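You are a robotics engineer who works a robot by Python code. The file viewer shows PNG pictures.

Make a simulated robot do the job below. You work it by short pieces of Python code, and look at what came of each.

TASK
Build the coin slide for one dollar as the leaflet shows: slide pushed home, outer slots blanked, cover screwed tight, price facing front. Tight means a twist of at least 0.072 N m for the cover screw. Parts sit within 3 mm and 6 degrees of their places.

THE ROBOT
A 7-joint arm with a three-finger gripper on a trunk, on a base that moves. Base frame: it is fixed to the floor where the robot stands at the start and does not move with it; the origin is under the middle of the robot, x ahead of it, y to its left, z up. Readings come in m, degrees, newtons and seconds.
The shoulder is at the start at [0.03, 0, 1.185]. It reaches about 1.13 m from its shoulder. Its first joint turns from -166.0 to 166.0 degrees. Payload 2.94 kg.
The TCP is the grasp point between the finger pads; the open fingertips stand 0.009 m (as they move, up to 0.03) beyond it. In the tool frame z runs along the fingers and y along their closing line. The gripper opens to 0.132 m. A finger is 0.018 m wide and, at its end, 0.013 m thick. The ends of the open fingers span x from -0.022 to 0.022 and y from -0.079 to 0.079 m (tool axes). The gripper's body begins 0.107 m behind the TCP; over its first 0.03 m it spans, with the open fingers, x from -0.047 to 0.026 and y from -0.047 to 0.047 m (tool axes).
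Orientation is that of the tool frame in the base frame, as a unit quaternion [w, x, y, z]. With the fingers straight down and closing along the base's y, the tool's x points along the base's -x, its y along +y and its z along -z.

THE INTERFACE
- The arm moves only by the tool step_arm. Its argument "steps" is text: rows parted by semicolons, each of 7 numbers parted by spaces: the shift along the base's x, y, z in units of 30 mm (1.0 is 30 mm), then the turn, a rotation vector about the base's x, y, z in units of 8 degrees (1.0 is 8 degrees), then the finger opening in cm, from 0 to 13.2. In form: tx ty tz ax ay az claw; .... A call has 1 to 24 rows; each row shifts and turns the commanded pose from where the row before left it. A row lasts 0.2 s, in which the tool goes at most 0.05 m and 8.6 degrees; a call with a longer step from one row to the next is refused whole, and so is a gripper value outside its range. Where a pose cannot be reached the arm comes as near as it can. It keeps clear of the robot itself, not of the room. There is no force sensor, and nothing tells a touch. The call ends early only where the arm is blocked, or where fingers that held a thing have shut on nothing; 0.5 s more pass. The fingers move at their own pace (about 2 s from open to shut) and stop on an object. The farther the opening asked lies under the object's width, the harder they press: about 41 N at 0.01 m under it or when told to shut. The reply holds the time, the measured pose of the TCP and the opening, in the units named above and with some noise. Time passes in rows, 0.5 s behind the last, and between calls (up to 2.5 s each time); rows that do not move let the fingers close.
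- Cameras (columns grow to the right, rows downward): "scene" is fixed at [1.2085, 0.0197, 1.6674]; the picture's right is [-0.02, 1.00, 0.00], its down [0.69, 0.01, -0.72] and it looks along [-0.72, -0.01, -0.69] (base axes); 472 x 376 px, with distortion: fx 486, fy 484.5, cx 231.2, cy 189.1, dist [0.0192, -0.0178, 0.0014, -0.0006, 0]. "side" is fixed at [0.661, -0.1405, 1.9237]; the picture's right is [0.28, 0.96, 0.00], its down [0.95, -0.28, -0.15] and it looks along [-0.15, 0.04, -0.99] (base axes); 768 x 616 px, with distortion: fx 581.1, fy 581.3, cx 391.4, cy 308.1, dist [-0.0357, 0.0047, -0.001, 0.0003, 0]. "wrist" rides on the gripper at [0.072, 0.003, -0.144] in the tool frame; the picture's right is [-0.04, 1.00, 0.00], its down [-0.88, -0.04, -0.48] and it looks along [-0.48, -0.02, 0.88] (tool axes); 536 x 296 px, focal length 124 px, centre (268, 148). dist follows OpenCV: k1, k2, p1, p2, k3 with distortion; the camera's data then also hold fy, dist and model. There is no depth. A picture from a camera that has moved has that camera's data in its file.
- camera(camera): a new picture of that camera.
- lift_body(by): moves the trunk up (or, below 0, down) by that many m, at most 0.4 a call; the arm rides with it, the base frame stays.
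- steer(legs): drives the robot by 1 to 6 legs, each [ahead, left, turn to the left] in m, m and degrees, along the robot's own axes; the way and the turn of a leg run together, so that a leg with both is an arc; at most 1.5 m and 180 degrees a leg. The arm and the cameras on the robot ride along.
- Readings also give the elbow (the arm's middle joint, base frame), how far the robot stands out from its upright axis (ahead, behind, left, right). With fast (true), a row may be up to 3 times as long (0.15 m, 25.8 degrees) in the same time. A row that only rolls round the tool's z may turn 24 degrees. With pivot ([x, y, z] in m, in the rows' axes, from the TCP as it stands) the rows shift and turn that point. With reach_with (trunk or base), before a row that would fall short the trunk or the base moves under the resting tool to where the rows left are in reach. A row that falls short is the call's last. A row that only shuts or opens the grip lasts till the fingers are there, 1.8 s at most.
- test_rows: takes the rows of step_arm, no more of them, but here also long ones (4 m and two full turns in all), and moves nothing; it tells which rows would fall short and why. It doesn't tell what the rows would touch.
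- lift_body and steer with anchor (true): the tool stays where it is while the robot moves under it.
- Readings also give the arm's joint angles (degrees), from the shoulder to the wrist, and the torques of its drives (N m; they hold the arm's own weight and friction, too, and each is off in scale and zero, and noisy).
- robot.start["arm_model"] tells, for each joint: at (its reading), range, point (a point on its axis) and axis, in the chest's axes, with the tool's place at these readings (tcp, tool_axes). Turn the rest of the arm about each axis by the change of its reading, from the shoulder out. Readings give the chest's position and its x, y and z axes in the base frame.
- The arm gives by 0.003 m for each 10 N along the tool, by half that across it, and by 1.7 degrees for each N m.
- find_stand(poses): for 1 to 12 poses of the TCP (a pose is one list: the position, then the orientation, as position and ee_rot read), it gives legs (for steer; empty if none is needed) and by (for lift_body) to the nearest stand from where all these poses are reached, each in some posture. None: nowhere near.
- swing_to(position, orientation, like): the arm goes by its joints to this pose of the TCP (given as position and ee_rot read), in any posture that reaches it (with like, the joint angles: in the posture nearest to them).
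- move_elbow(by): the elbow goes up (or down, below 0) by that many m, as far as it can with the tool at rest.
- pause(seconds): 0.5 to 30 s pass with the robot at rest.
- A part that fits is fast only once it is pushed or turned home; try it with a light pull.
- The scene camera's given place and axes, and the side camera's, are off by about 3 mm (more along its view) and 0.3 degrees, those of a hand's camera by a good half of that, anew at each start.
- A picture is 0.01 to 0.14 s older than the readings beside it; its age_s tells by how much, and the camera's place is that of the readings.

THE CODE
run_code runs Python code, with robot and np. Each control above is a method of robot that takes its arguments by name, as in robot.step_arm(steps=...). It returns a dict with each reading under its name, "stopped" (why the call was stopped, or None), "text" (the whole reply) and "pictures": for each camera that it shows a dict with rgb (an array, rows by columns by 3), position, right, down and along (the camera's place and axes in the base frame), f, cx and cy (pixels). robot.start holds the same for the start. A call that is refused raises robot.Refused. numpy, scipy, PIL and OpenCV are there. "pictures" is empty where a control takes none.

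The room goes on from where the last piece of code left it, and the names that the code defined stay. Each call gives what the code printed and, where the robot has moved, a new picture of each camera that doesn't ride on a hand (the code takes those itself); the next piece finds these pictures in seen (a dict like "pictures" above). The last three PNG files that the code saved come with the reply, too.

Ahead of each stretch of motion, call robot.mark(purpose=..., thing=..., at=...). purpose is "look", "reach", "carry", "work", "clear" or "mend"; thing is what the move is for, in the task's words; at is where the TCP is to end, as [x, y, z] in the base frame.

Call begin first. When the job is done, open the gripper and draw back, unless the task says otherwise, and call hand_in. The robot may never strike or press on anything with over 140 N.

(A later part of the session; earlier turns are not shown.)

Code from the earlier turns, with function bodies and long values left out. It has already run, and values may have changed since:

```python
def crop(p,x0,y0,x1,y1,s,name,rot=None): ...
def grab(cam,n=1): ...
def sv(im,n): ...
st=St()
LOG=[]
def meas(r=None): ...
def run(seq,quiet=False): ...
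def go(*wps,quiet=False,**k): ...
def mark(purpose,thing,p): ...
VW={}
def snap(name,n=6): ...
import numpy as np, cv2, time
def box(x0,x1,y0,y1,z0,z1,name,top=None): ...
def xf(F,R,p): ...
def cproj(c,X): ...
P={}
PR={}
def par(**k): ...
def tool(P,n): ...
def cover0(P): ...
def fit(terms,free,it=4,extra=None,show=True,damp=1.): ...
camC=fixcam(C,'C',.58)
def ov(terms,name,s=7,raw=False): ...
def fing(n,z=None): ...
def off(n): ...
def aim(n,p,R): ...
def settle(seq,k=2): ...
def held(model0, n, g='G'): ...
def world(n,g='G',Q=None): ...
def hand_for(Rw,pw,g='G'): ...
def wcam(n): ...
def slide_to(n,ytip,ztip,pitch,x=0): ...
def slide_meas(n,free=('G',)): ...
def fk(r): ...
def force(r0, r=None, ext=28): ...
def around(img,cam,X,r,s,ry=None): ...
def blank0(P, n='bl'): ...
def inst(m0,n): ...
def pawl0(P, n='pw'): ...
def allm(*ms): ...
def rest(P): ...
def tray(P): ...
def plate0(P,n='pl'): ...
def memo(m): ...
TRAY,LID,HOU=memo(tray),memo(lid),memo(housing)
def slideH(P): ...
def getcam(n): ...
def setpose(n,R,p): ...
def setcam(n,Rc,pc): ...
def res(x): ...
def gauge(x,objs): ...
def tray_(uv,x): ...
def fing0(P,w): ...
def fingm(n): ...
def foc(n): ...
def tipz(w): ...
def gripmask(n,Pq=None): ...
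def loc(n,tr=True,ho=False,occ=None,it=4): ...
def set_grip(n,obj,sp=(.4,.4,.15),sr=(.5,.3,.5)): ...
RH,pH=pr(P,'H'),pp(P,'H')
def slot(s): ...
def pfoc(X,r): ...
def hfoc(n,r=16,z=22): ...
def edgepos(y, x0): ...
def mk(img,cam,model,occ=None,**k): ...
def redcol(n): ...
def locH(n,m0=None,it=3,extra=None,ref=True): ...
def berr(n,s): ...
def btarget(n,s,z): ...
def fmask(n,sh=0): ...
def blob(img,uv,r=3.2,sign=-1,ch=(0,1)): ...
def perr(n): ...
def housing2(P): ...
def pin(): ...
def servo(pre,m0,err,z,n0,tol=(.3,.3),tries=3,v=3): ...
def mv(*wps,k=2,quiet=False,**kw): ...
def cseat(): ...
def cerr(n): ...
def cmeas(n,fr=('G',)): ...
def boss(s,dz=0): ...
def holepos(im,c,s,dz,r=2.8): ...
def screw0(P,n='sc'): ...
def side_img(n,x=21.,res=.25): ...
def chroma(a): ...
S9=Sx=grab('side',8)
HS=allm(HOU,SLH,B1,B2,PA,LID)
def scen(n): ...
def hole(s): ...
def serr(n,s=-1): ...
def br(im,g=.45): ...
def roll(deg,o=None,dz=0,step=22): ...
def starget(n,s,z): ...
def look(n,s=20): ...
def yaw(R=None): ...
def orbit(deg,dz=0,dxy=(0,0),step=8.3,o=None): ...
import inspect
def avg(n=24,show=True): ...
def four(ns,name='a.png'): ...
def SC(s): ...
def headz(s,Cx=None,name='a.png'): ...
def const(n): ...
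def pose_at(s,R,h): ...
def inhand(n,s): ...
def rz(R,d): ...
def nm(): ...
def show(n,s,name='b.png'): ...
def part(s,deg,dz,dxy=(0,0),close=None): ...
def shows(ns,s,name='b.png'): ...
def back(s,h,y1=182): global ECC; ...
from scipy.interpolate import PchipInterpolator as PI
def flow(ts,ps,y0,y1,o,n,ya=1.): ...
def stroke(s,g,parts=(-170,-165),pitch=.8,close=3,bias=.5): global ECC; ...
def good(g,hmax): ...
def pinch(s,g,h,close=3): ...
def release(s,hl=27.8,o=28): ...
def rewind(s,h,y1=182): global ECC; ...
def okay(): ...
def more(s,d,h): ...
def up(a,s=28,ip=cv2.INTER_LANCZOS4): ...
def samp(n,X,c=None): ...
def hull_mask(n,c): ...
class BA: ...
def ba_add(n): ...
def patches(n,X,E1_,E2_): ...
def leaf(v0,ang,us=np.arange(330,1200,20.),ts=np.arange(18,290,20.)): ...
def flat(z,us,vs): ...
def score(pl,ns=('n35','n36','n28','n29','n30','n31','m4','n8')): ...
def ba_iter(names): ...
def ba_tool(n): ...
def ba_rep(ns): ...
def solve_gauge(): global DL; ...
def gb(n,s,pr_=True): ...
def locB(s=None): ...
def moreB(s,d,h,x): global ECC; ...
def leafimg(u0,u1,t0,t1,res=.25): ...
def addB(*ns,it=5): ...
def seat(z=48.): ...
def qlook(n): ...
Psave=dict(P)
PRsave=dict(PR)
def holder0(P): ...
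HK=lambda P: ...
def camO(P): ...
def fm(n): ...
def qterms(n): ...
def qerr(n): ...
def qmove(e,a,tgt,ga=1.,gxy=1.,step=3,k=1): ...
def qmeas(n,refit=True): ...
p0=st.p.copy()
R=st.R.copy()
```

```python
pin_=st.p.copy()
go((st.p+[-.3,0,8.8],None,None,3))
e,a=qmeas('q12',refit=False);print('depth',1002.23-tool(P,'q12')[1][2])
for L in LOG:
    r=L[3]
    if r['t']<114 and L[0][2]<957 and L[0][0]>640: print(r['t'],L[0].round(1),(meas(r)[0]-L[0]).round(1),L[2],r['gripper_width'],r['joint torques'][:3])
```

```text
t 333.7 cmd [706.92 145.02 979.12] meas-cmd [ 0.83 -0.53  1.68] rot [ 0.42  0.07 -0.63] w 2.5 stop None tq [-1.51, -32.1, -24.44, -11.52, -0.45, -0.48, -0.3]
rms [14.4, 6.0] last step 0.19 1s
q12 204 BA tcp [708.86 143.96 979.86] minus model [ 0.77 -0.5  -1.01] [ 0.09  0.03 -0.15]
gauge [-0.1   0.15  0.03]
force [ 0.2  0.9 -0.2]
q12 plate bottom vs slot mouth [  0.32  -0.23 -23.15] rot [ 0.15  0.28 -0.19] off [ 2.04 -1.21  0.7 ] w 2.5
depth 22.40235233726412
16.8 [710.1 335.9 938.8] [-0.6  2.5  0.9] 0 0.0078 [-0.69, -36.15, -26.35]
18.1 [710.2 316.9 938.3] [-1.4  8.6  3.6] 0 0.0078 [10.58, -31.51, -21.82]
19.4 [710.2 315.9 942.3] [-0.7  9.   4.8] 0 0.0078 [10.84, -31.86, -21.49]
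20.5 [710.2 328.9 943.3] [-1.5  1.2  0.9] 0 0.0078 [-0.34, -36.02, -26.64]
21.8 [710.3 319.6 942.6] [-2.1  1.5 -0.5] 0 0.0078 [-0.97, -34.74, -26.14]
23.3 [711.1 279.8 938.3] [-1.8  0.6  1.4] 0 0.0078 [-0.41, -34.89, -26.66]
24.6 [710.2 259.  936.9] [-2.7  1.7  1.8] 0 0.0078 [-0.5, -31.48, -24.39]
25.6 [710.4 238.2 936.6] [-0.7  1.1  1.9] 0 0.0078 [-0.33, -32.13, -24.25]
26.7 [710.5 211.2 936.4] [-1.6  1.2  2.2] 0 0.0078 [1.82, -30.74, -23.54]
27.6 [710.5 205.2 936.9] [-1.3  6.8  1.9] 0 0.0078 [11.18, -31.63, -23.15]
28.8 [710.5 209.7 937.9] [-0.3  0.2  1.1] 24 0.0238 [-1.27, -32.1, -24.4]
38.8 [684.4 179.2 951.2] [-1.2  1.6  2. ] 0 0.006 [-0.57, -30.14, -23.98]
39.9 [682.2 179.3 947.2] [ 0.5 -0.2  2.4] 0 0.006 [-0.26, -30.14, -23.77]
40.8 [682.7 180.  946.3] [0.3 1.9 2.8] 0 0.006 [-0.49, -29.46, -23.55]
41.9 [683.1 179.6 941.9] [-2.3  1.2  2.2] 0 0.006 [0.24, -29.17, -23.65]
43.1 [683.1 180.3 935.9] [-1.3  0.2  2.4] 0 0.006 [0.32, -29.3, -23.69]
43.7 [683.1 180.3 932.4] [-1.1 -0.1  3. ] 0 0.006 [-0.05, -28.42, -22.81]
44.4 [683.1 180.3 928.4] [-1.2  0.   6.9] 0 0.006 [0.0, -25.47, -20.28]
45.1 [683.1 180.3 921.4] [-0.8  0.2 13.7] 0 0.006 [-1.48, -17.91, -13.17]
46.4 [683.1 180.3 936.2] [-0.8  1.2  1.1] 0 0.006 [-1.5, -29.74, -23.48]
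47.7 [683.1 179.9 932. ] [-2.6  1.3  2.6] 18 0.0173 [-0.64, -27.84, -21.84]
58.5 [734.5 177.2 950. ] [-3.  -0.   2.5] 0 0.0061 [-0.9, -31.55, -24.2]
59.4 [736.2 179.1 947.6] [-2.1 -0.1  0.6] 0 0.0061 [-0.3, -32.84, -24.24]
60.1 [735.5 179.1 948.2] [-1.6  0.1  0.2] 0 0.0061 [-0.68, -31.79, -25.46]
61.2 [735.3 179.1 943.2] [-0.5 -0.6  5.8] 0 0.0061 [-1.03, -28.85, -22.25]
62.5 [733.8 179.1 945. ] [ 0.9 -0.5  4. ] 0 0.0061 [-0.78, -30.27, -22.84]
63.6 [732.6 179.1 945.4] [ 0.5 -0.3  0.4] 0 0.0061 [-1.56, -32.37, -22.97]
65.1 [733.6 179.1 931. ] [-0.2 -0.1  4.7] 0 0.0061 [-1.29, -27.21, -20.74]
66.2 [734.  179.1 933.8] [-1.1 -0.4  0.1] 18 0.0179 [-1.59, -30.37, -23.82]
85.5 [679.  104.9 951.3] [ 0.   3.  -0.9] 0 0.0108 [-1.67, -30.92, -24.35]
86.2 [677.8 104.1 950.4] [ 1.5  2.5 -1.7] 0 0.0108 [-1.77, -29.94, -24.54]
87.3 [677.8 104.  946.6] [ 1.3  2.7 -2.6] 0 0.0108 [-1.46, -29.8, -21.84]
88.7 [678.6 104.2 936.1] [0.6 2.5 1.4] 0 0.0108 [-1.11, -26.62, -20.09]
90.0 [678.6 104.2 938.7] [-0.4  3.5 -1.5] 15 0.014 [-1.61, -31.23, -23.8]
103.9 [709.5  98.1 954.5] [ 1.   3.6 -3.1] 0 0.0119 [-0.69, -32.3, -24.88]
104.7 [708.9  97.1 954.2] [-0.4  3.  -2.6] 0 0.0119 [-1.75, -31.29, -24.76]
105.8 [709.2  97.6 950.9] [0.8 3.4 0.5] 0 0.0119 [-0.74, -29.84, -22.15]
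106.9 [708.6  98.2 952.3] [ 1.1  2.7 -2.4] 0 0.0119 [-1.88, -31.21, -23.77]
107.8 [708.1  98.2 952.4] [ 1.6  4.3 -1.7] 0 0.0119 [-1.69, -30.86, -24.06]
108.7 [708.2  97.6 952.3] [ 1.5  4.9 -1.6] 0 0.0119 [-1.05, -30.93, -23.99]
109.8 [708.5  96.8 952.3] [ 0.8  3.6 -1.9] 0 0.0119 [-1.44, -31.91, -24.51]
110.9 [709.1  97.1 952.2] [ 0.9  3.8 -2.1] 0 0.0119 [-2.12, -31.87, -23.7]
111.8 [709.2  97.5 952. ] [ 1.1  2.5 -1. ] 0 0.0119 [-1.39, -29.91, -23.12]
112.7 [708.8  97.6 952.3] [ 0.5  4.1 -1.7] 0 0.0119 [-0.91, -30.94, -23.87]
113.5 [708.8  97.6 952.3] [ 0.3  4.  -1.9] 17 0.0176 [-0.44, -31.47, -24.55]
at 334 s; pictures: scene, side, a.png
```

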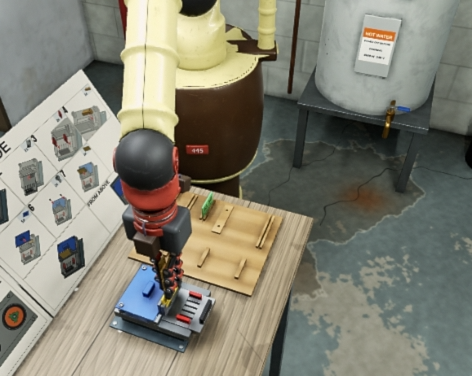

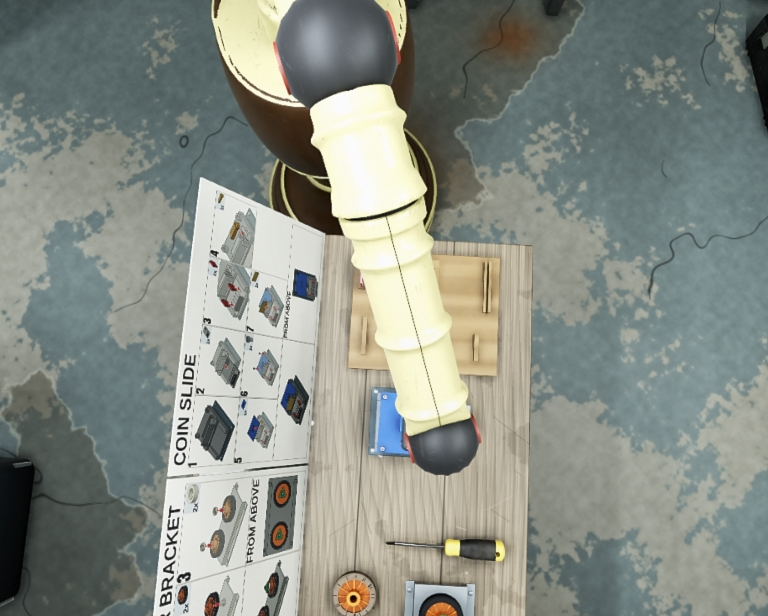

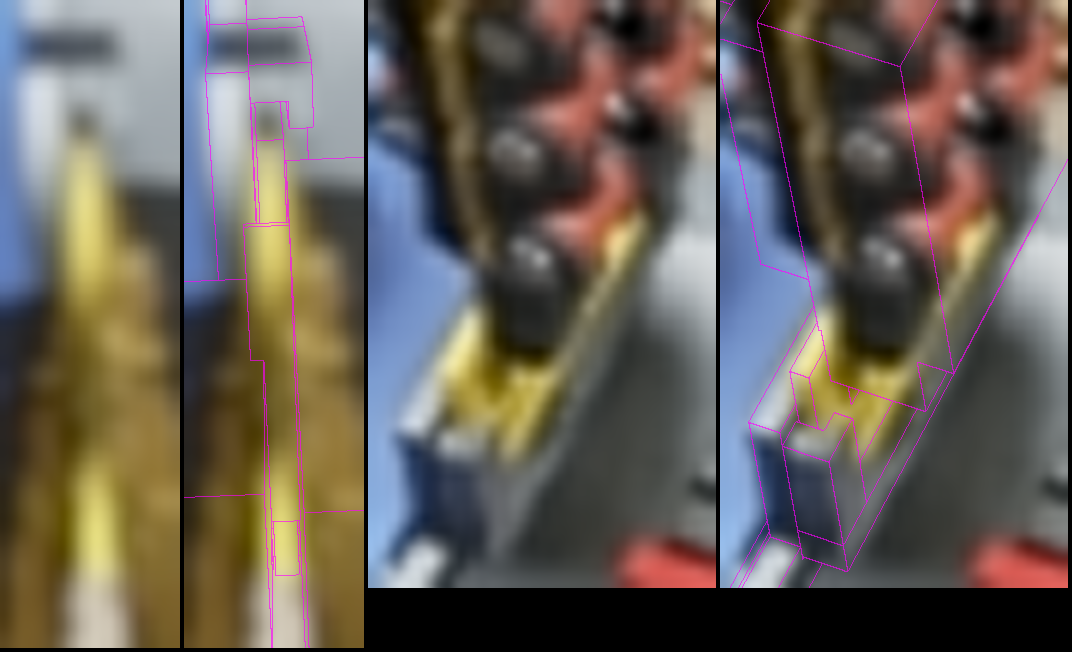

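```python
res_=.5;IL=leafimg(730,635,10,95,res_);IL=cv2.GaussianBlur(leafimg(730,635,10,95,.125),(0,0),.5);IL=cv2.resize(IL,None,fx=.25,fy=.25,interpolation=cv2.INTER_AREA)
par(L_rz=(28.5,3),L_rx=(42.3,3),L_x=(0,5),L_y=(0,5),L_s=(0,5),L_d=(0,4),Lp_z=(48,5),Lp_v=(75.6,.3),Lk_z=(38,3),Lk_v=(73.3,.4))
def camL(P):
    az,el=np.radians(P['L_rz']),np.radians(P['L_rx']);r=np.array([-np.cos(az),-np.sin(az),0]);fw=np.array([np.sin(az)*np.cos(el),-np.cos(az)*np.cos(el),-np.sin(el)]);d=np.cross(fw,r)
    D=1/(1/6000+P['L_d']/8000) if P['L_d']>-1.2 else 60000;s=6.19*.075/res_*(1+P['L_s']/100);c=np.array([0,60,5.])+r*P['L_x']+d*P['L_y']
    return dict(R=np.array([r,d,fw])@RH.T,p=pH+RH@(c-fw*D),f=s*D,fy=s*D,cx=674.7*.15,cy=472*.15,dist=None,sig=1.7)
def LM(P): return HS(P)+xf(box(-28,28,-1.5,1.5,-36,0,'pl'),RH,pH+RH@[0,P['Lp_v'],P['Lp_z']])+xf(box(-33,33,73.5,80.9,P['Lp_z']-39,P['Lp_z']-36,'le'),RH,pH)+SC(1)(P)+SC(-1)(P)
tL=mk(IL,camL,LM,wt=.1,tile=14)
fit([tL],['L_rz','L_rx','L_x','L_y','L_s','Lp_z'],7)
tL['raw']=br(tL['raw'],.6);ov([tL],'a.png',7)
```

```text
rms [7.2] last step 0.14 4s
L_rz=29.54(0.20) L_rx=40.94(0.24) L_x=2.10(0.17) L_y=-0.96(0.17) L_s=3.16(0.24) Lp_z=53.90(1.21)
at 334 s; pictures: a.png
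```

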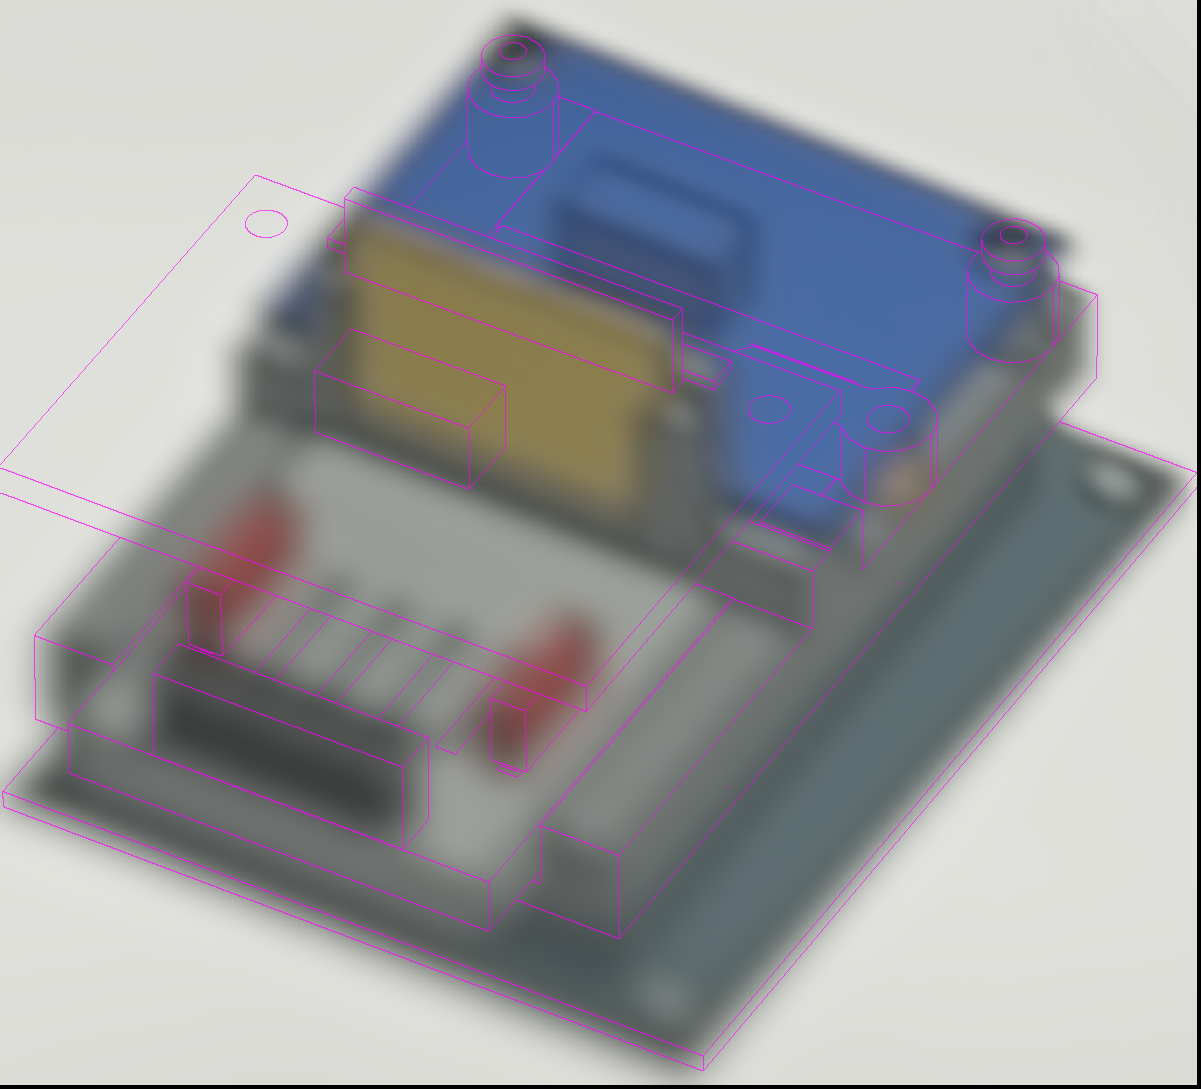

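```python
for k in('L_rz','L_rx','L_x','L_y'): P[k]=Psave[k];PR[k]=PRsave[k]
par(Y_rz=(29,3),Y_rx=(41.5,3),Y_x=(1,5),Y_y=(0,5),Y_s=(1,5),Y_d=(0,4),Lp_z=(48,5))
exec(inspect.getsource(camL).replace("P['L_","P['Y_"))
tL=mk(IL,camL,LM,wt=.1,tile=14)
fit([tL],['Y_rz','Y_rx','Y_x','Y_y','Y_s','Lp_z'],8)
tL['raw']=br(tL['raw'],.6);ov([tL],'a.png',7)
```

```text
rms [7.4] last step 0.10 4s
Y_rz=29.70(0.20) Y_rx=40.99(0.25) Y_x=2.25(0.18) Y_y=-1.15(0.18) Y_s=3.27(0.25) Lp_z=54.12(1.26)
at 334 s; pictures: a.png
```

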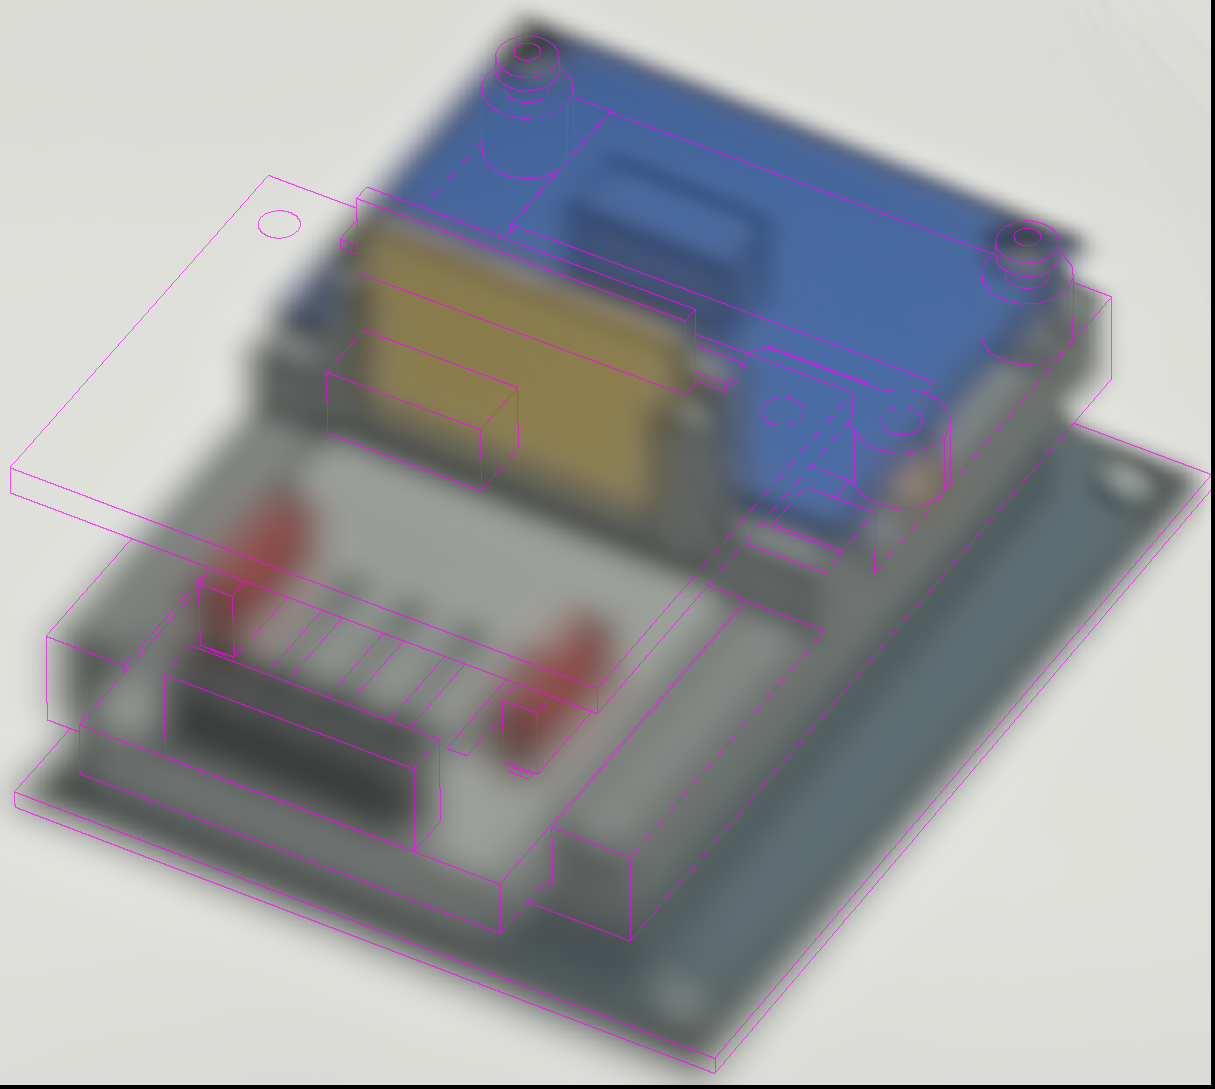

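```python
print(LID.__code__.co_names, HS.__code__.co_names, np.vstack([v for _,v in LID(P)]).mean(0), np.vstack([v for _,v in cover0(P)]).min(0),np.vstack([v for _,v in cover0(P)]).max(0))
```

```text
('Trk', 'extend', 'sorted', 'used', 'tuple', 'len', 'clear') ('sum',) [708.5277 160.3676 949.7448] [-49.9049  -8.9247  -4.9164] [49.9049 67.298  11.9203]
at 334 s; pictures: none, as the robot has not moved
```

```python
_HS=HS;HSF=_HS(Psave);HS=lambda P:HSF;_LID=LID;LIDF=_LID(Psave);LID=lambda P:LIDF
par(Y_rz=(29,3),Y_rx=(41.5,3),Y_x=(1,5),Y_y=(0,5),Y_s=(1,5),Y_d=(0,4),Lp_z=(48,5))
tL=mk(IL,camL,LM,wt=.1,tile=14)
fit([tL],['Y_rz','Y_rx','Y_x','Y_y','Y_s','Y_d','Lp_z'],8)
tL['raw']=br(tL['raw'],.6);ov([tL],'a.png',7)
```

```text
rms [4.4] last step 0.03 5s
Y_rz=29.45(0.16) Y_rx=41.29(0.28) Y_x=2.50(0.15) Y_y=-0.73(0.16) Y_s=3.22(0.21) Y_d=-0.75(0.52) Lp_z=49.34(1.19)
at 334 s; pictures: a.png
```

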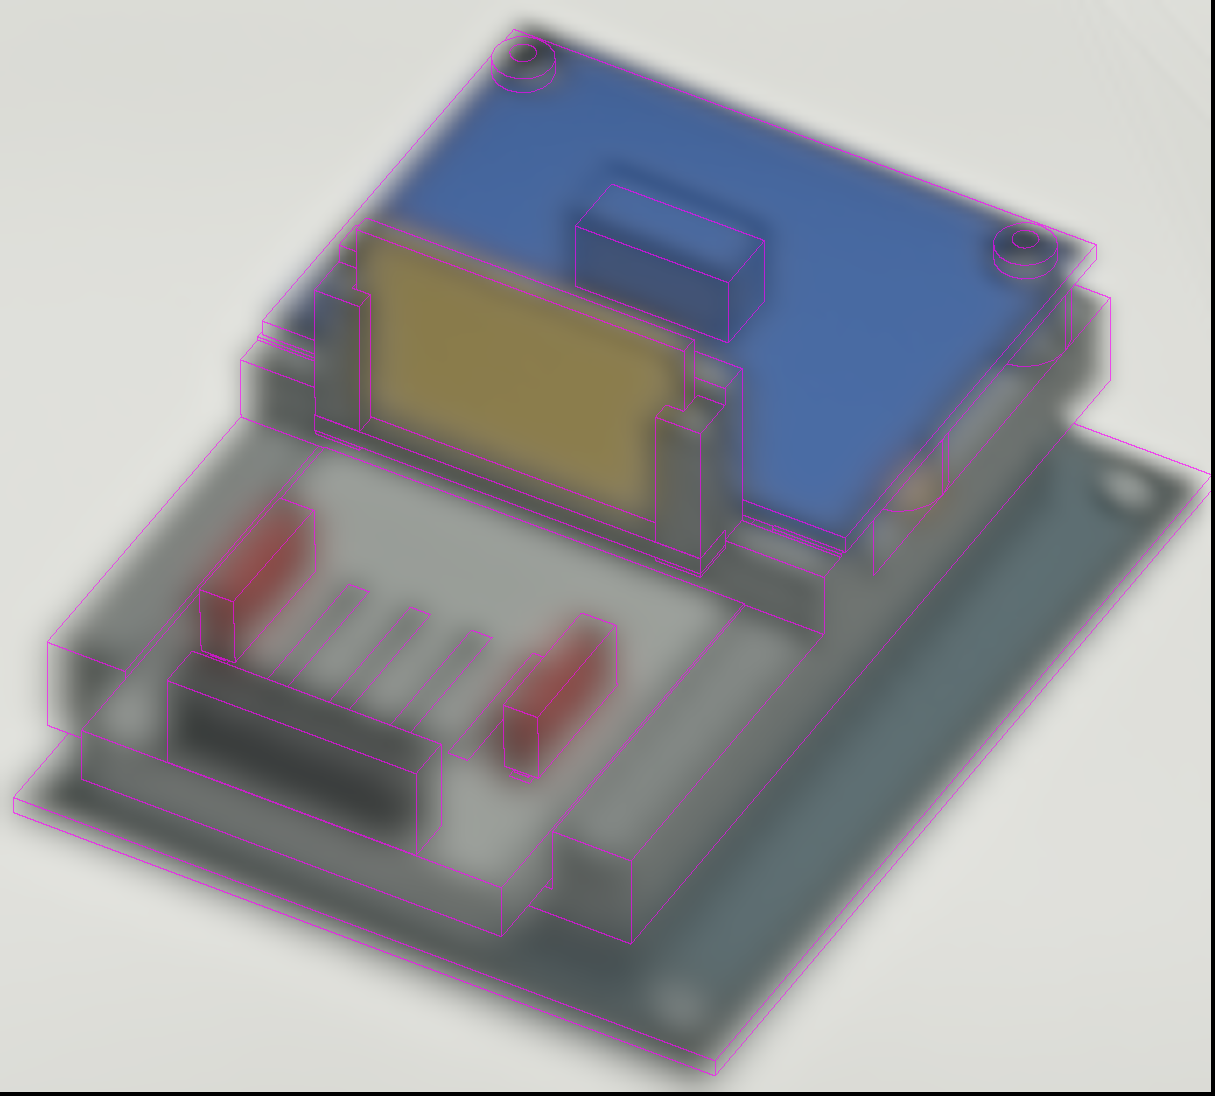

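```python
pp_=np.r_[st.p[:2]+[-.4,0],963.5]
go((np.r_[st.p[:2],975],None,None,2.1),(pp_,None,None,4),blend=False)
e,a=qmeas('q13',refit=False);print('depth',1002.23-tool(P,'q13')[1][2])
four(['q11','q13'],'b.png')
```

```text
t 334.8 cmd [706.52 145.02 963.5 ] meas-cmd [ 1.51 -0.11 14.3 ] rot [ 0.23 -0.19 -0.75] w 2.5 stop None tq [-0.1, -18.35, -14.49, -7.25, -0.26, -2.18, -0.51]
rms [12.7, 0.0] last step 0.35 1s
q13 205 BA tcp [708.7  144.18 978.31] minus model [ 1.11 -0.56  0.26] [ 0.12 -0.01 -0.14]
gauge [-0.12  0.18  0.02]
force [-5.2 -1.5 20.5]
q13 plate bottom vs slot mouth [  0.52  -0.05 -24.69] rot [ 0.13 -0.08 -0.24] off [ 2.3  -1.02 14.79] w 2.5
depth 23.941123836701422
at 335 s; pictures: scene, side, a.png, b.png
```

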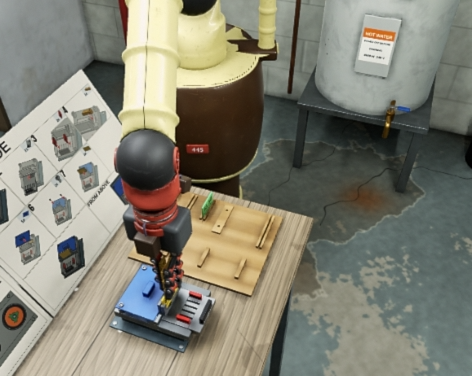

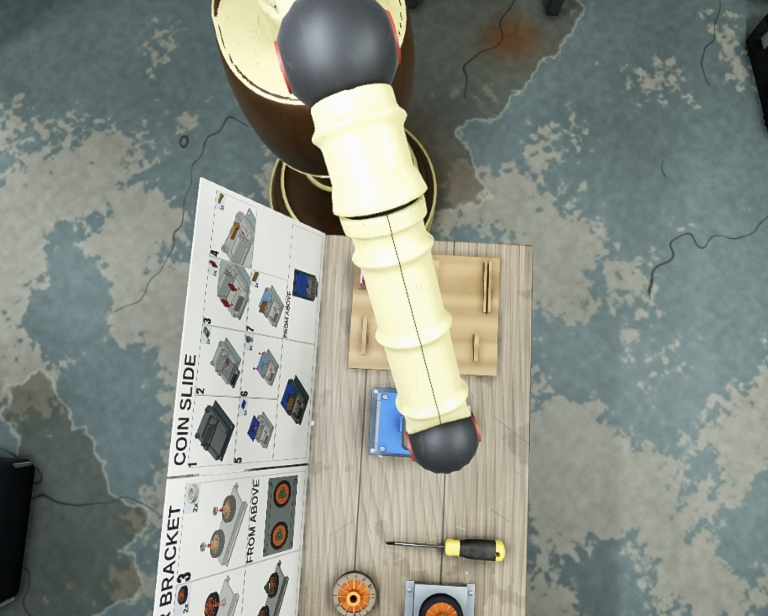

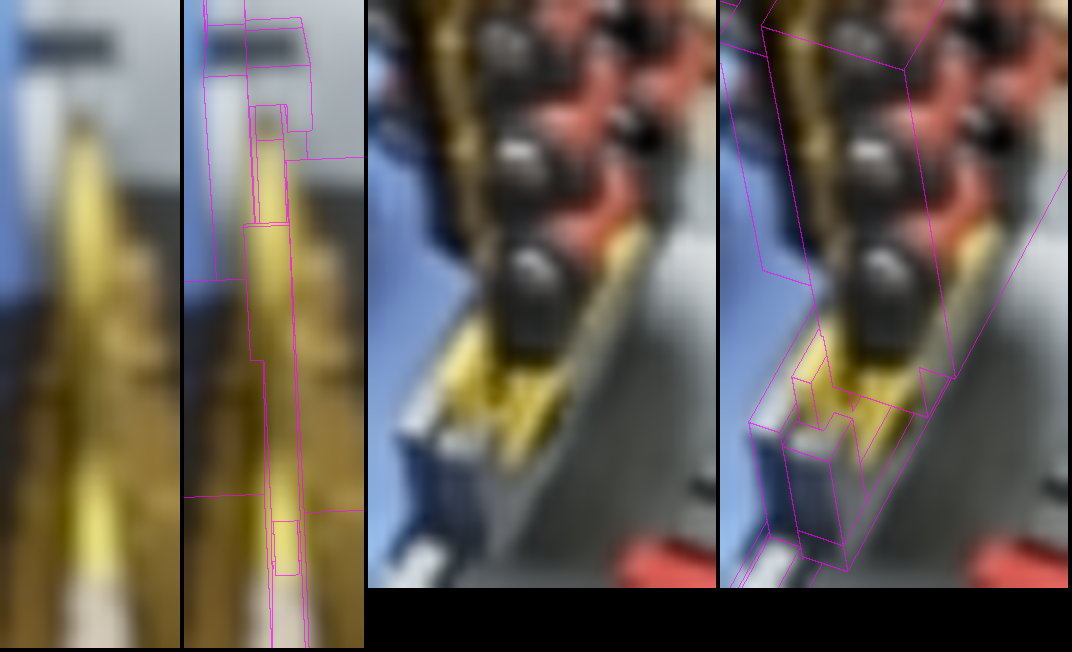

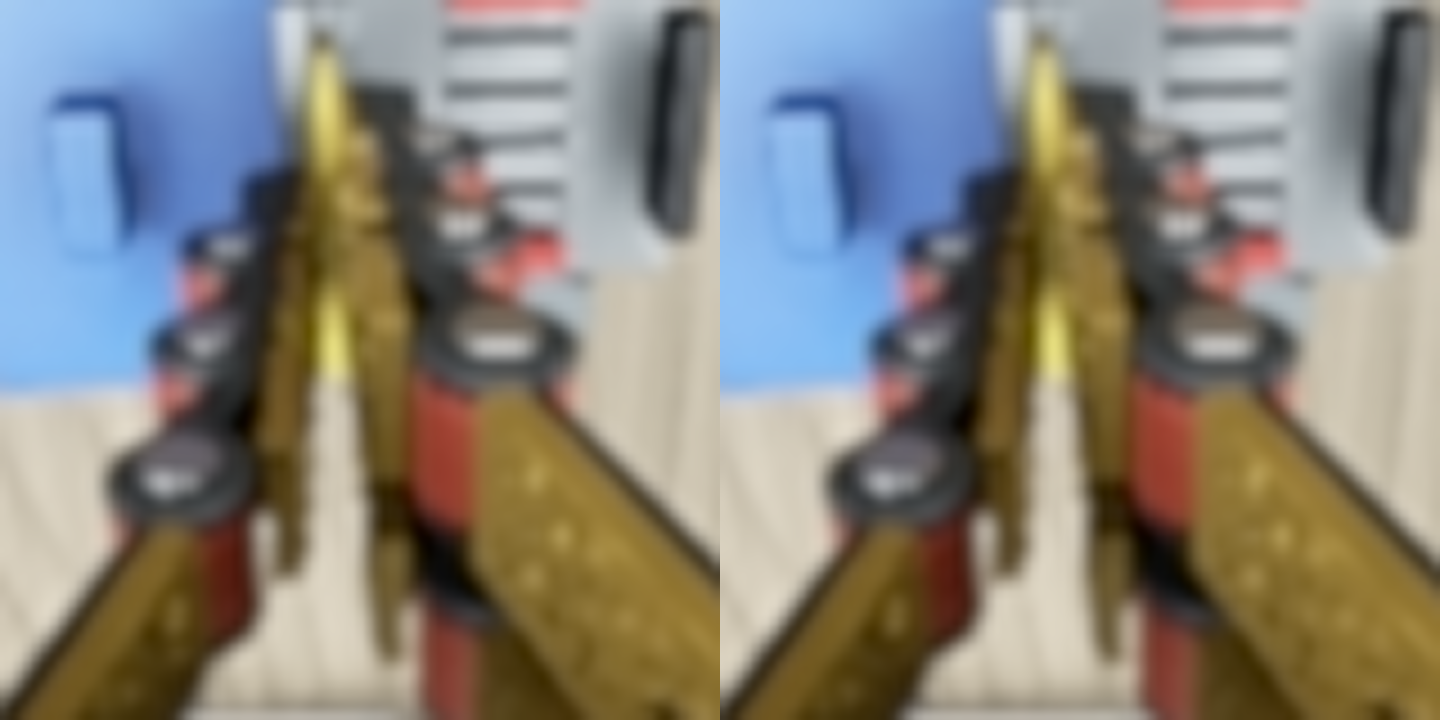

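```python
R=st.R.copy();pn=np.r_[st.p[:2]+[.3,0],976.6];pe=np.array([590,190,1075.])
mark('clear','price plate',pe)
run([((st.p+pn)/2,R,0),(pn,R,0),(pn,R,0),(pn,R,14)],quiet=True)
f=PI([0,.22,.45,1],np.array([pn,pn+[0,0,16],pn+[-14,5,55],pe]))
run([(f((i+1)/9),R,14 if i<2 else 60) for i in range(9)])
Cf=grab('scene',16);Sf=grab('side',12);snap('z1',8)
crop(Cf,100,255,225,360,9,'a.png');crop(Sf,335,245,520,475,5,'b.png');sv(up(VW['z1']['rgb'],2.6),'c.png')
```

```text
t 339.0 cmd [ 590.  190. 1075.] meas-cmd [0.91 0.21 3.5 ] rot [ 0.23 -0.19 -0.52] w 60.0 stop None tq [-1.37, -25.47, -23.48, -12.54, -0.17, -0.58, -0.33]
at 339 s; pictures: scene, side, a.png, b.png, c.png
```

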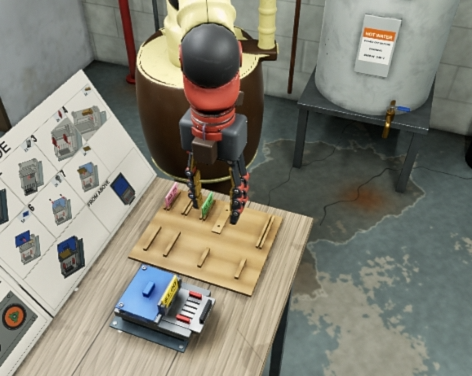

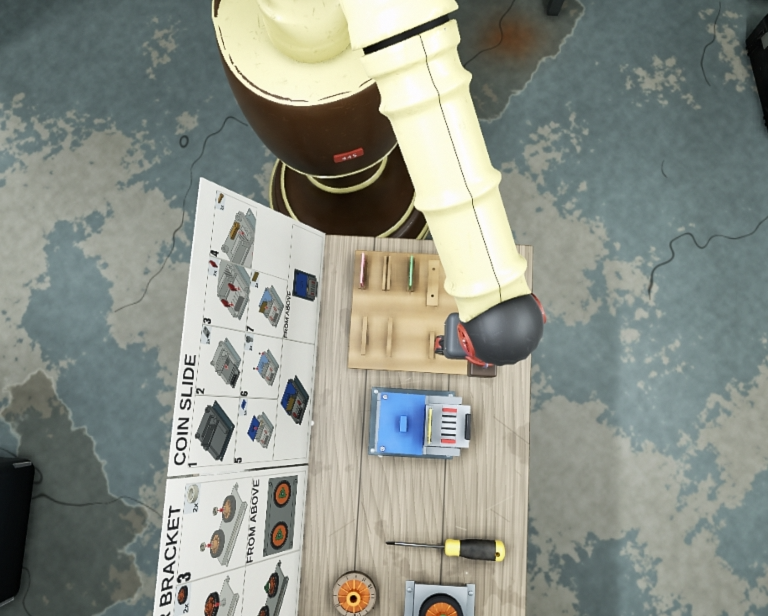

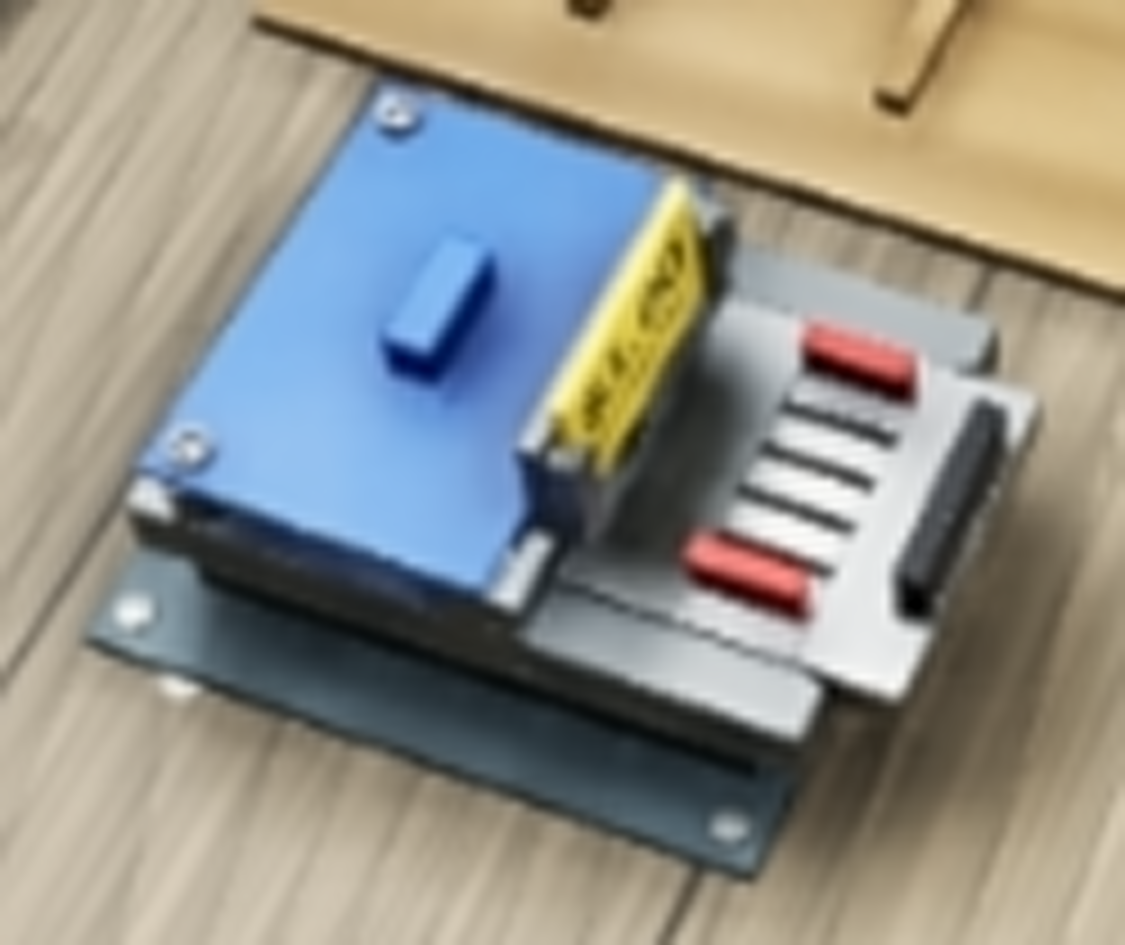

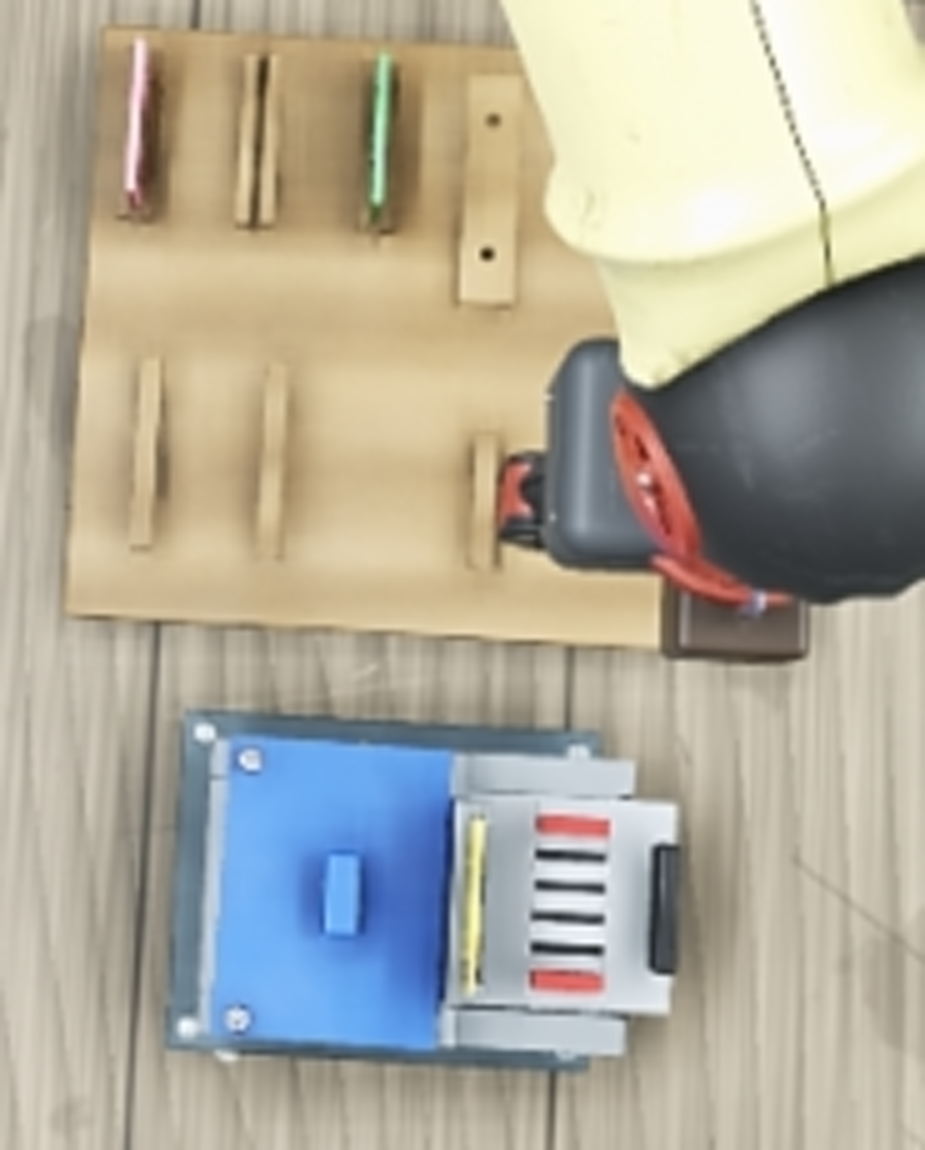

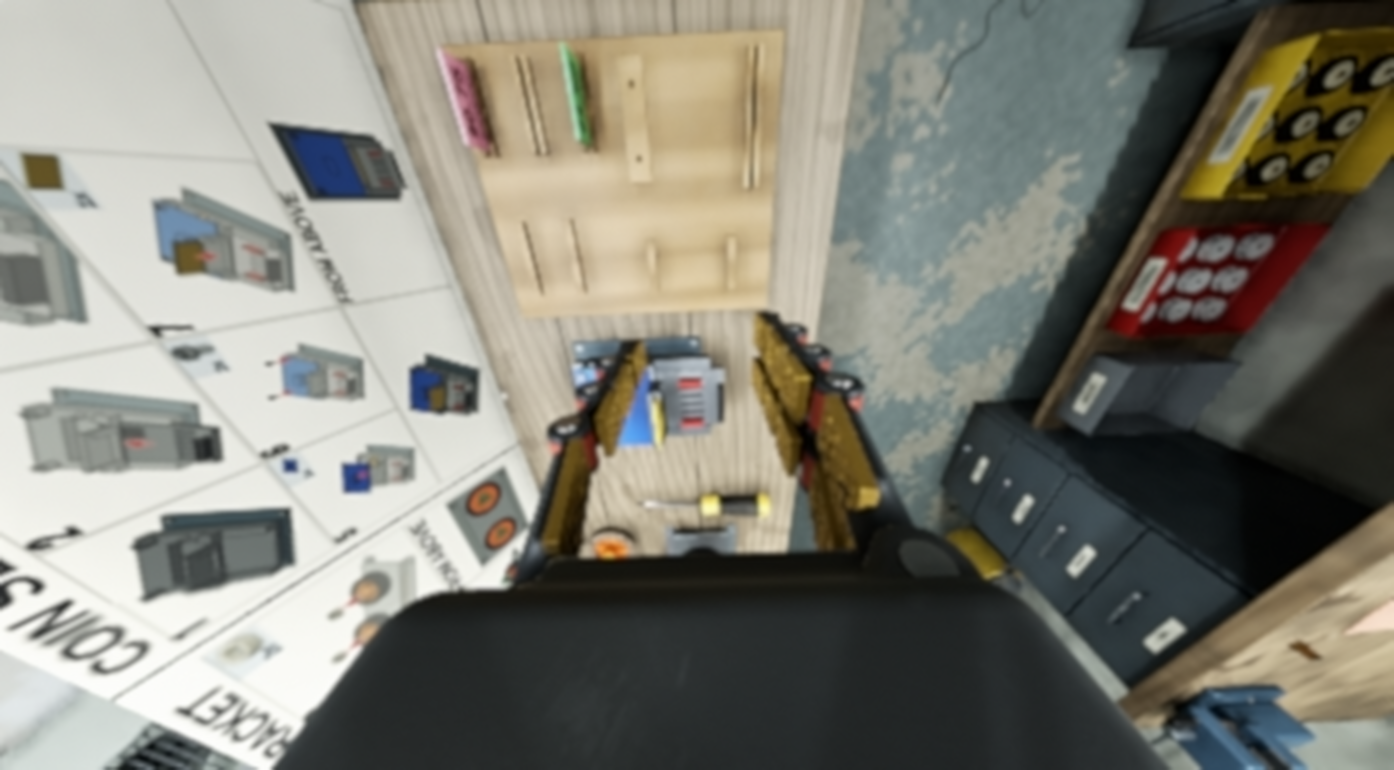

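```python
S0=robot.start['pictures']['side']['rgb'].astype(np.float32)
a,b,c=[x[380:470,360:480] for x in(S0,S9['rgb'],Sf['rgb'])];b=b*np.median(c/b.clip(1))
sv(np.vstack([np.hstack([up(a,6),up(b,6)]),np.hstack([up(c,6),up(128+2*(c-b),6)])]),'a.png')
Ug,Zg=np.meshgrid(np.arange(36,-36,-.1),np.arange(55,8,-.1));X=pH+np.stack([Ug,Ug*0+77,Zg],-1)@RH.T
uv=cproj(camC(P),X.reshape(-1,3))[0].reshape(*Ug.shape,2).astype(np.float32);sv(cv2.remap(Cf['rgb'],uv[...,0],uv[...,1],cv2.INTER_LANCZOS4),'b.png')
sv(np.hstack([S0[170:,150:560],Sf['rgb'][170:,150:560],np.clip(128+2*(Sf['rgb']-S0*np.median(Sf['rgb']/S0.clip(1))),0,255)[170:,150:560]]),'c.png')
```

```text
at 339 s; pictures: a.png, b.png, c.png
```

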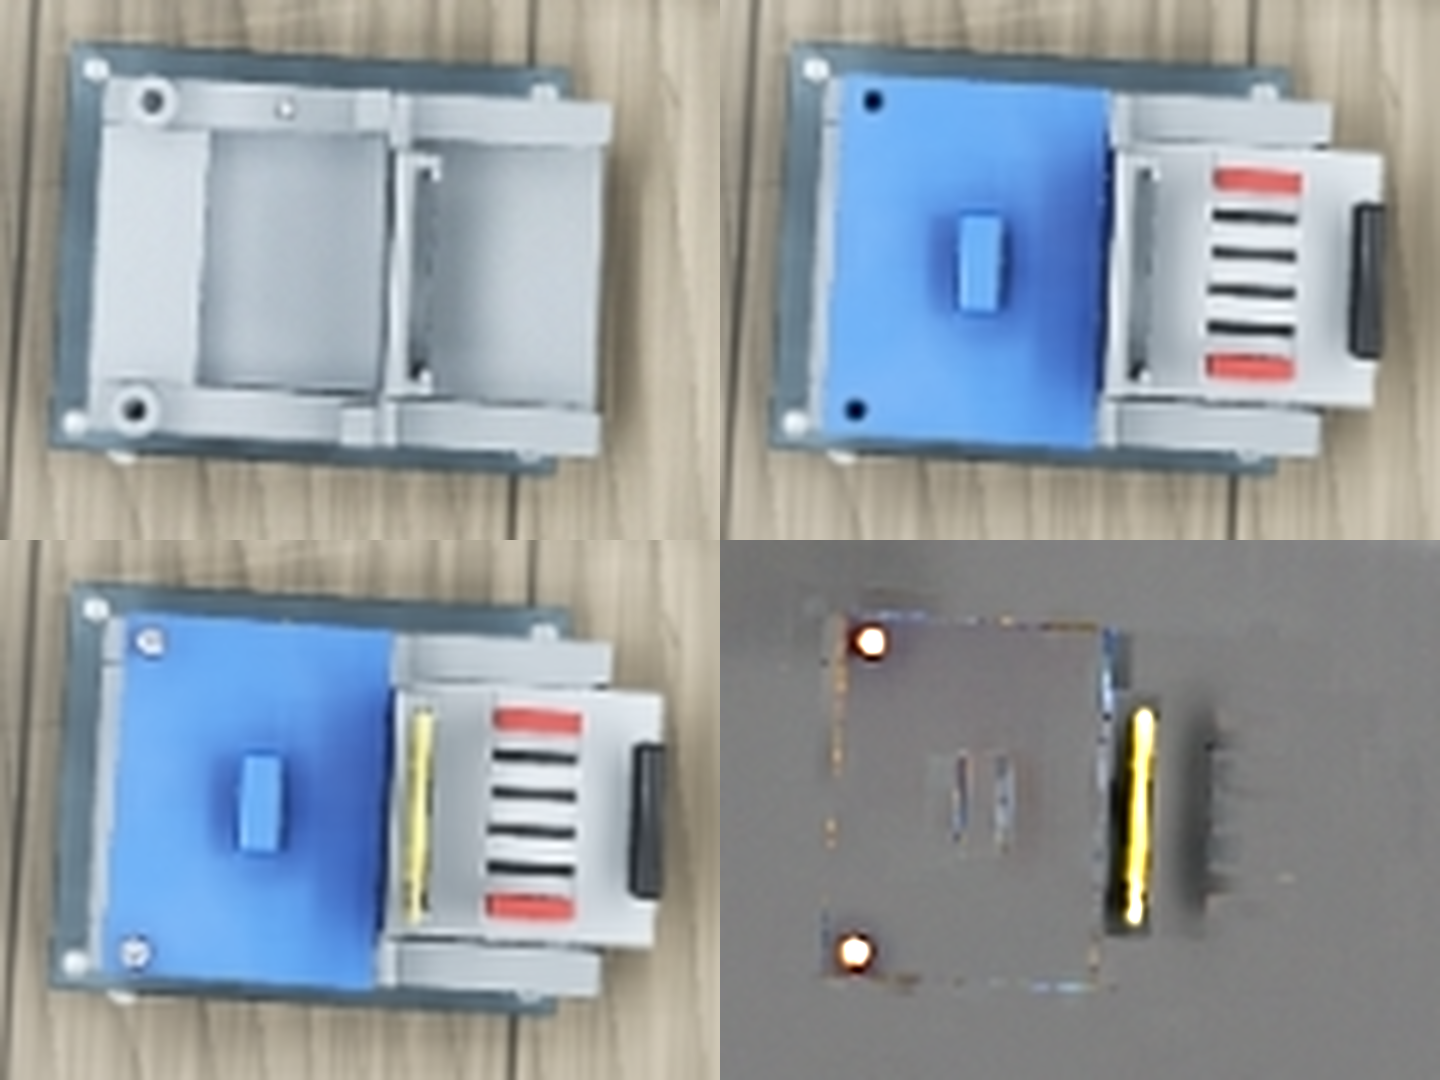

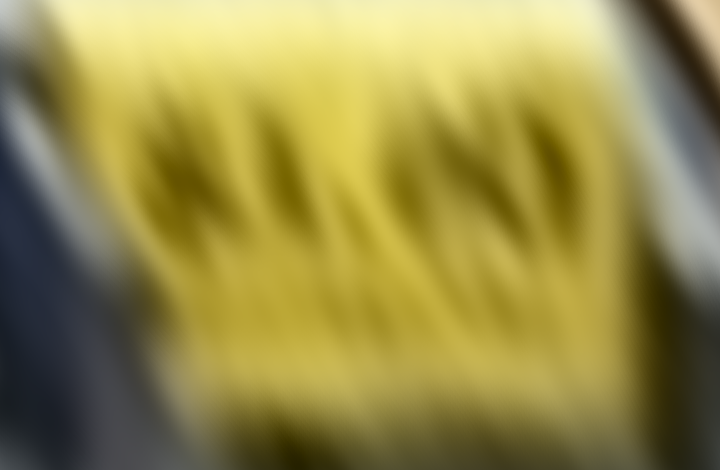

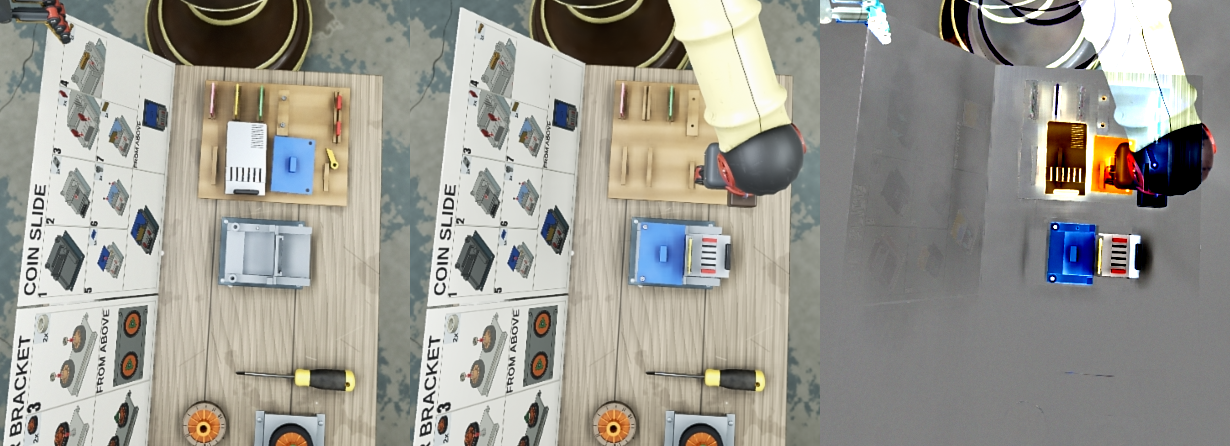

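Request:
hand_in()

```text
Handed in.
```

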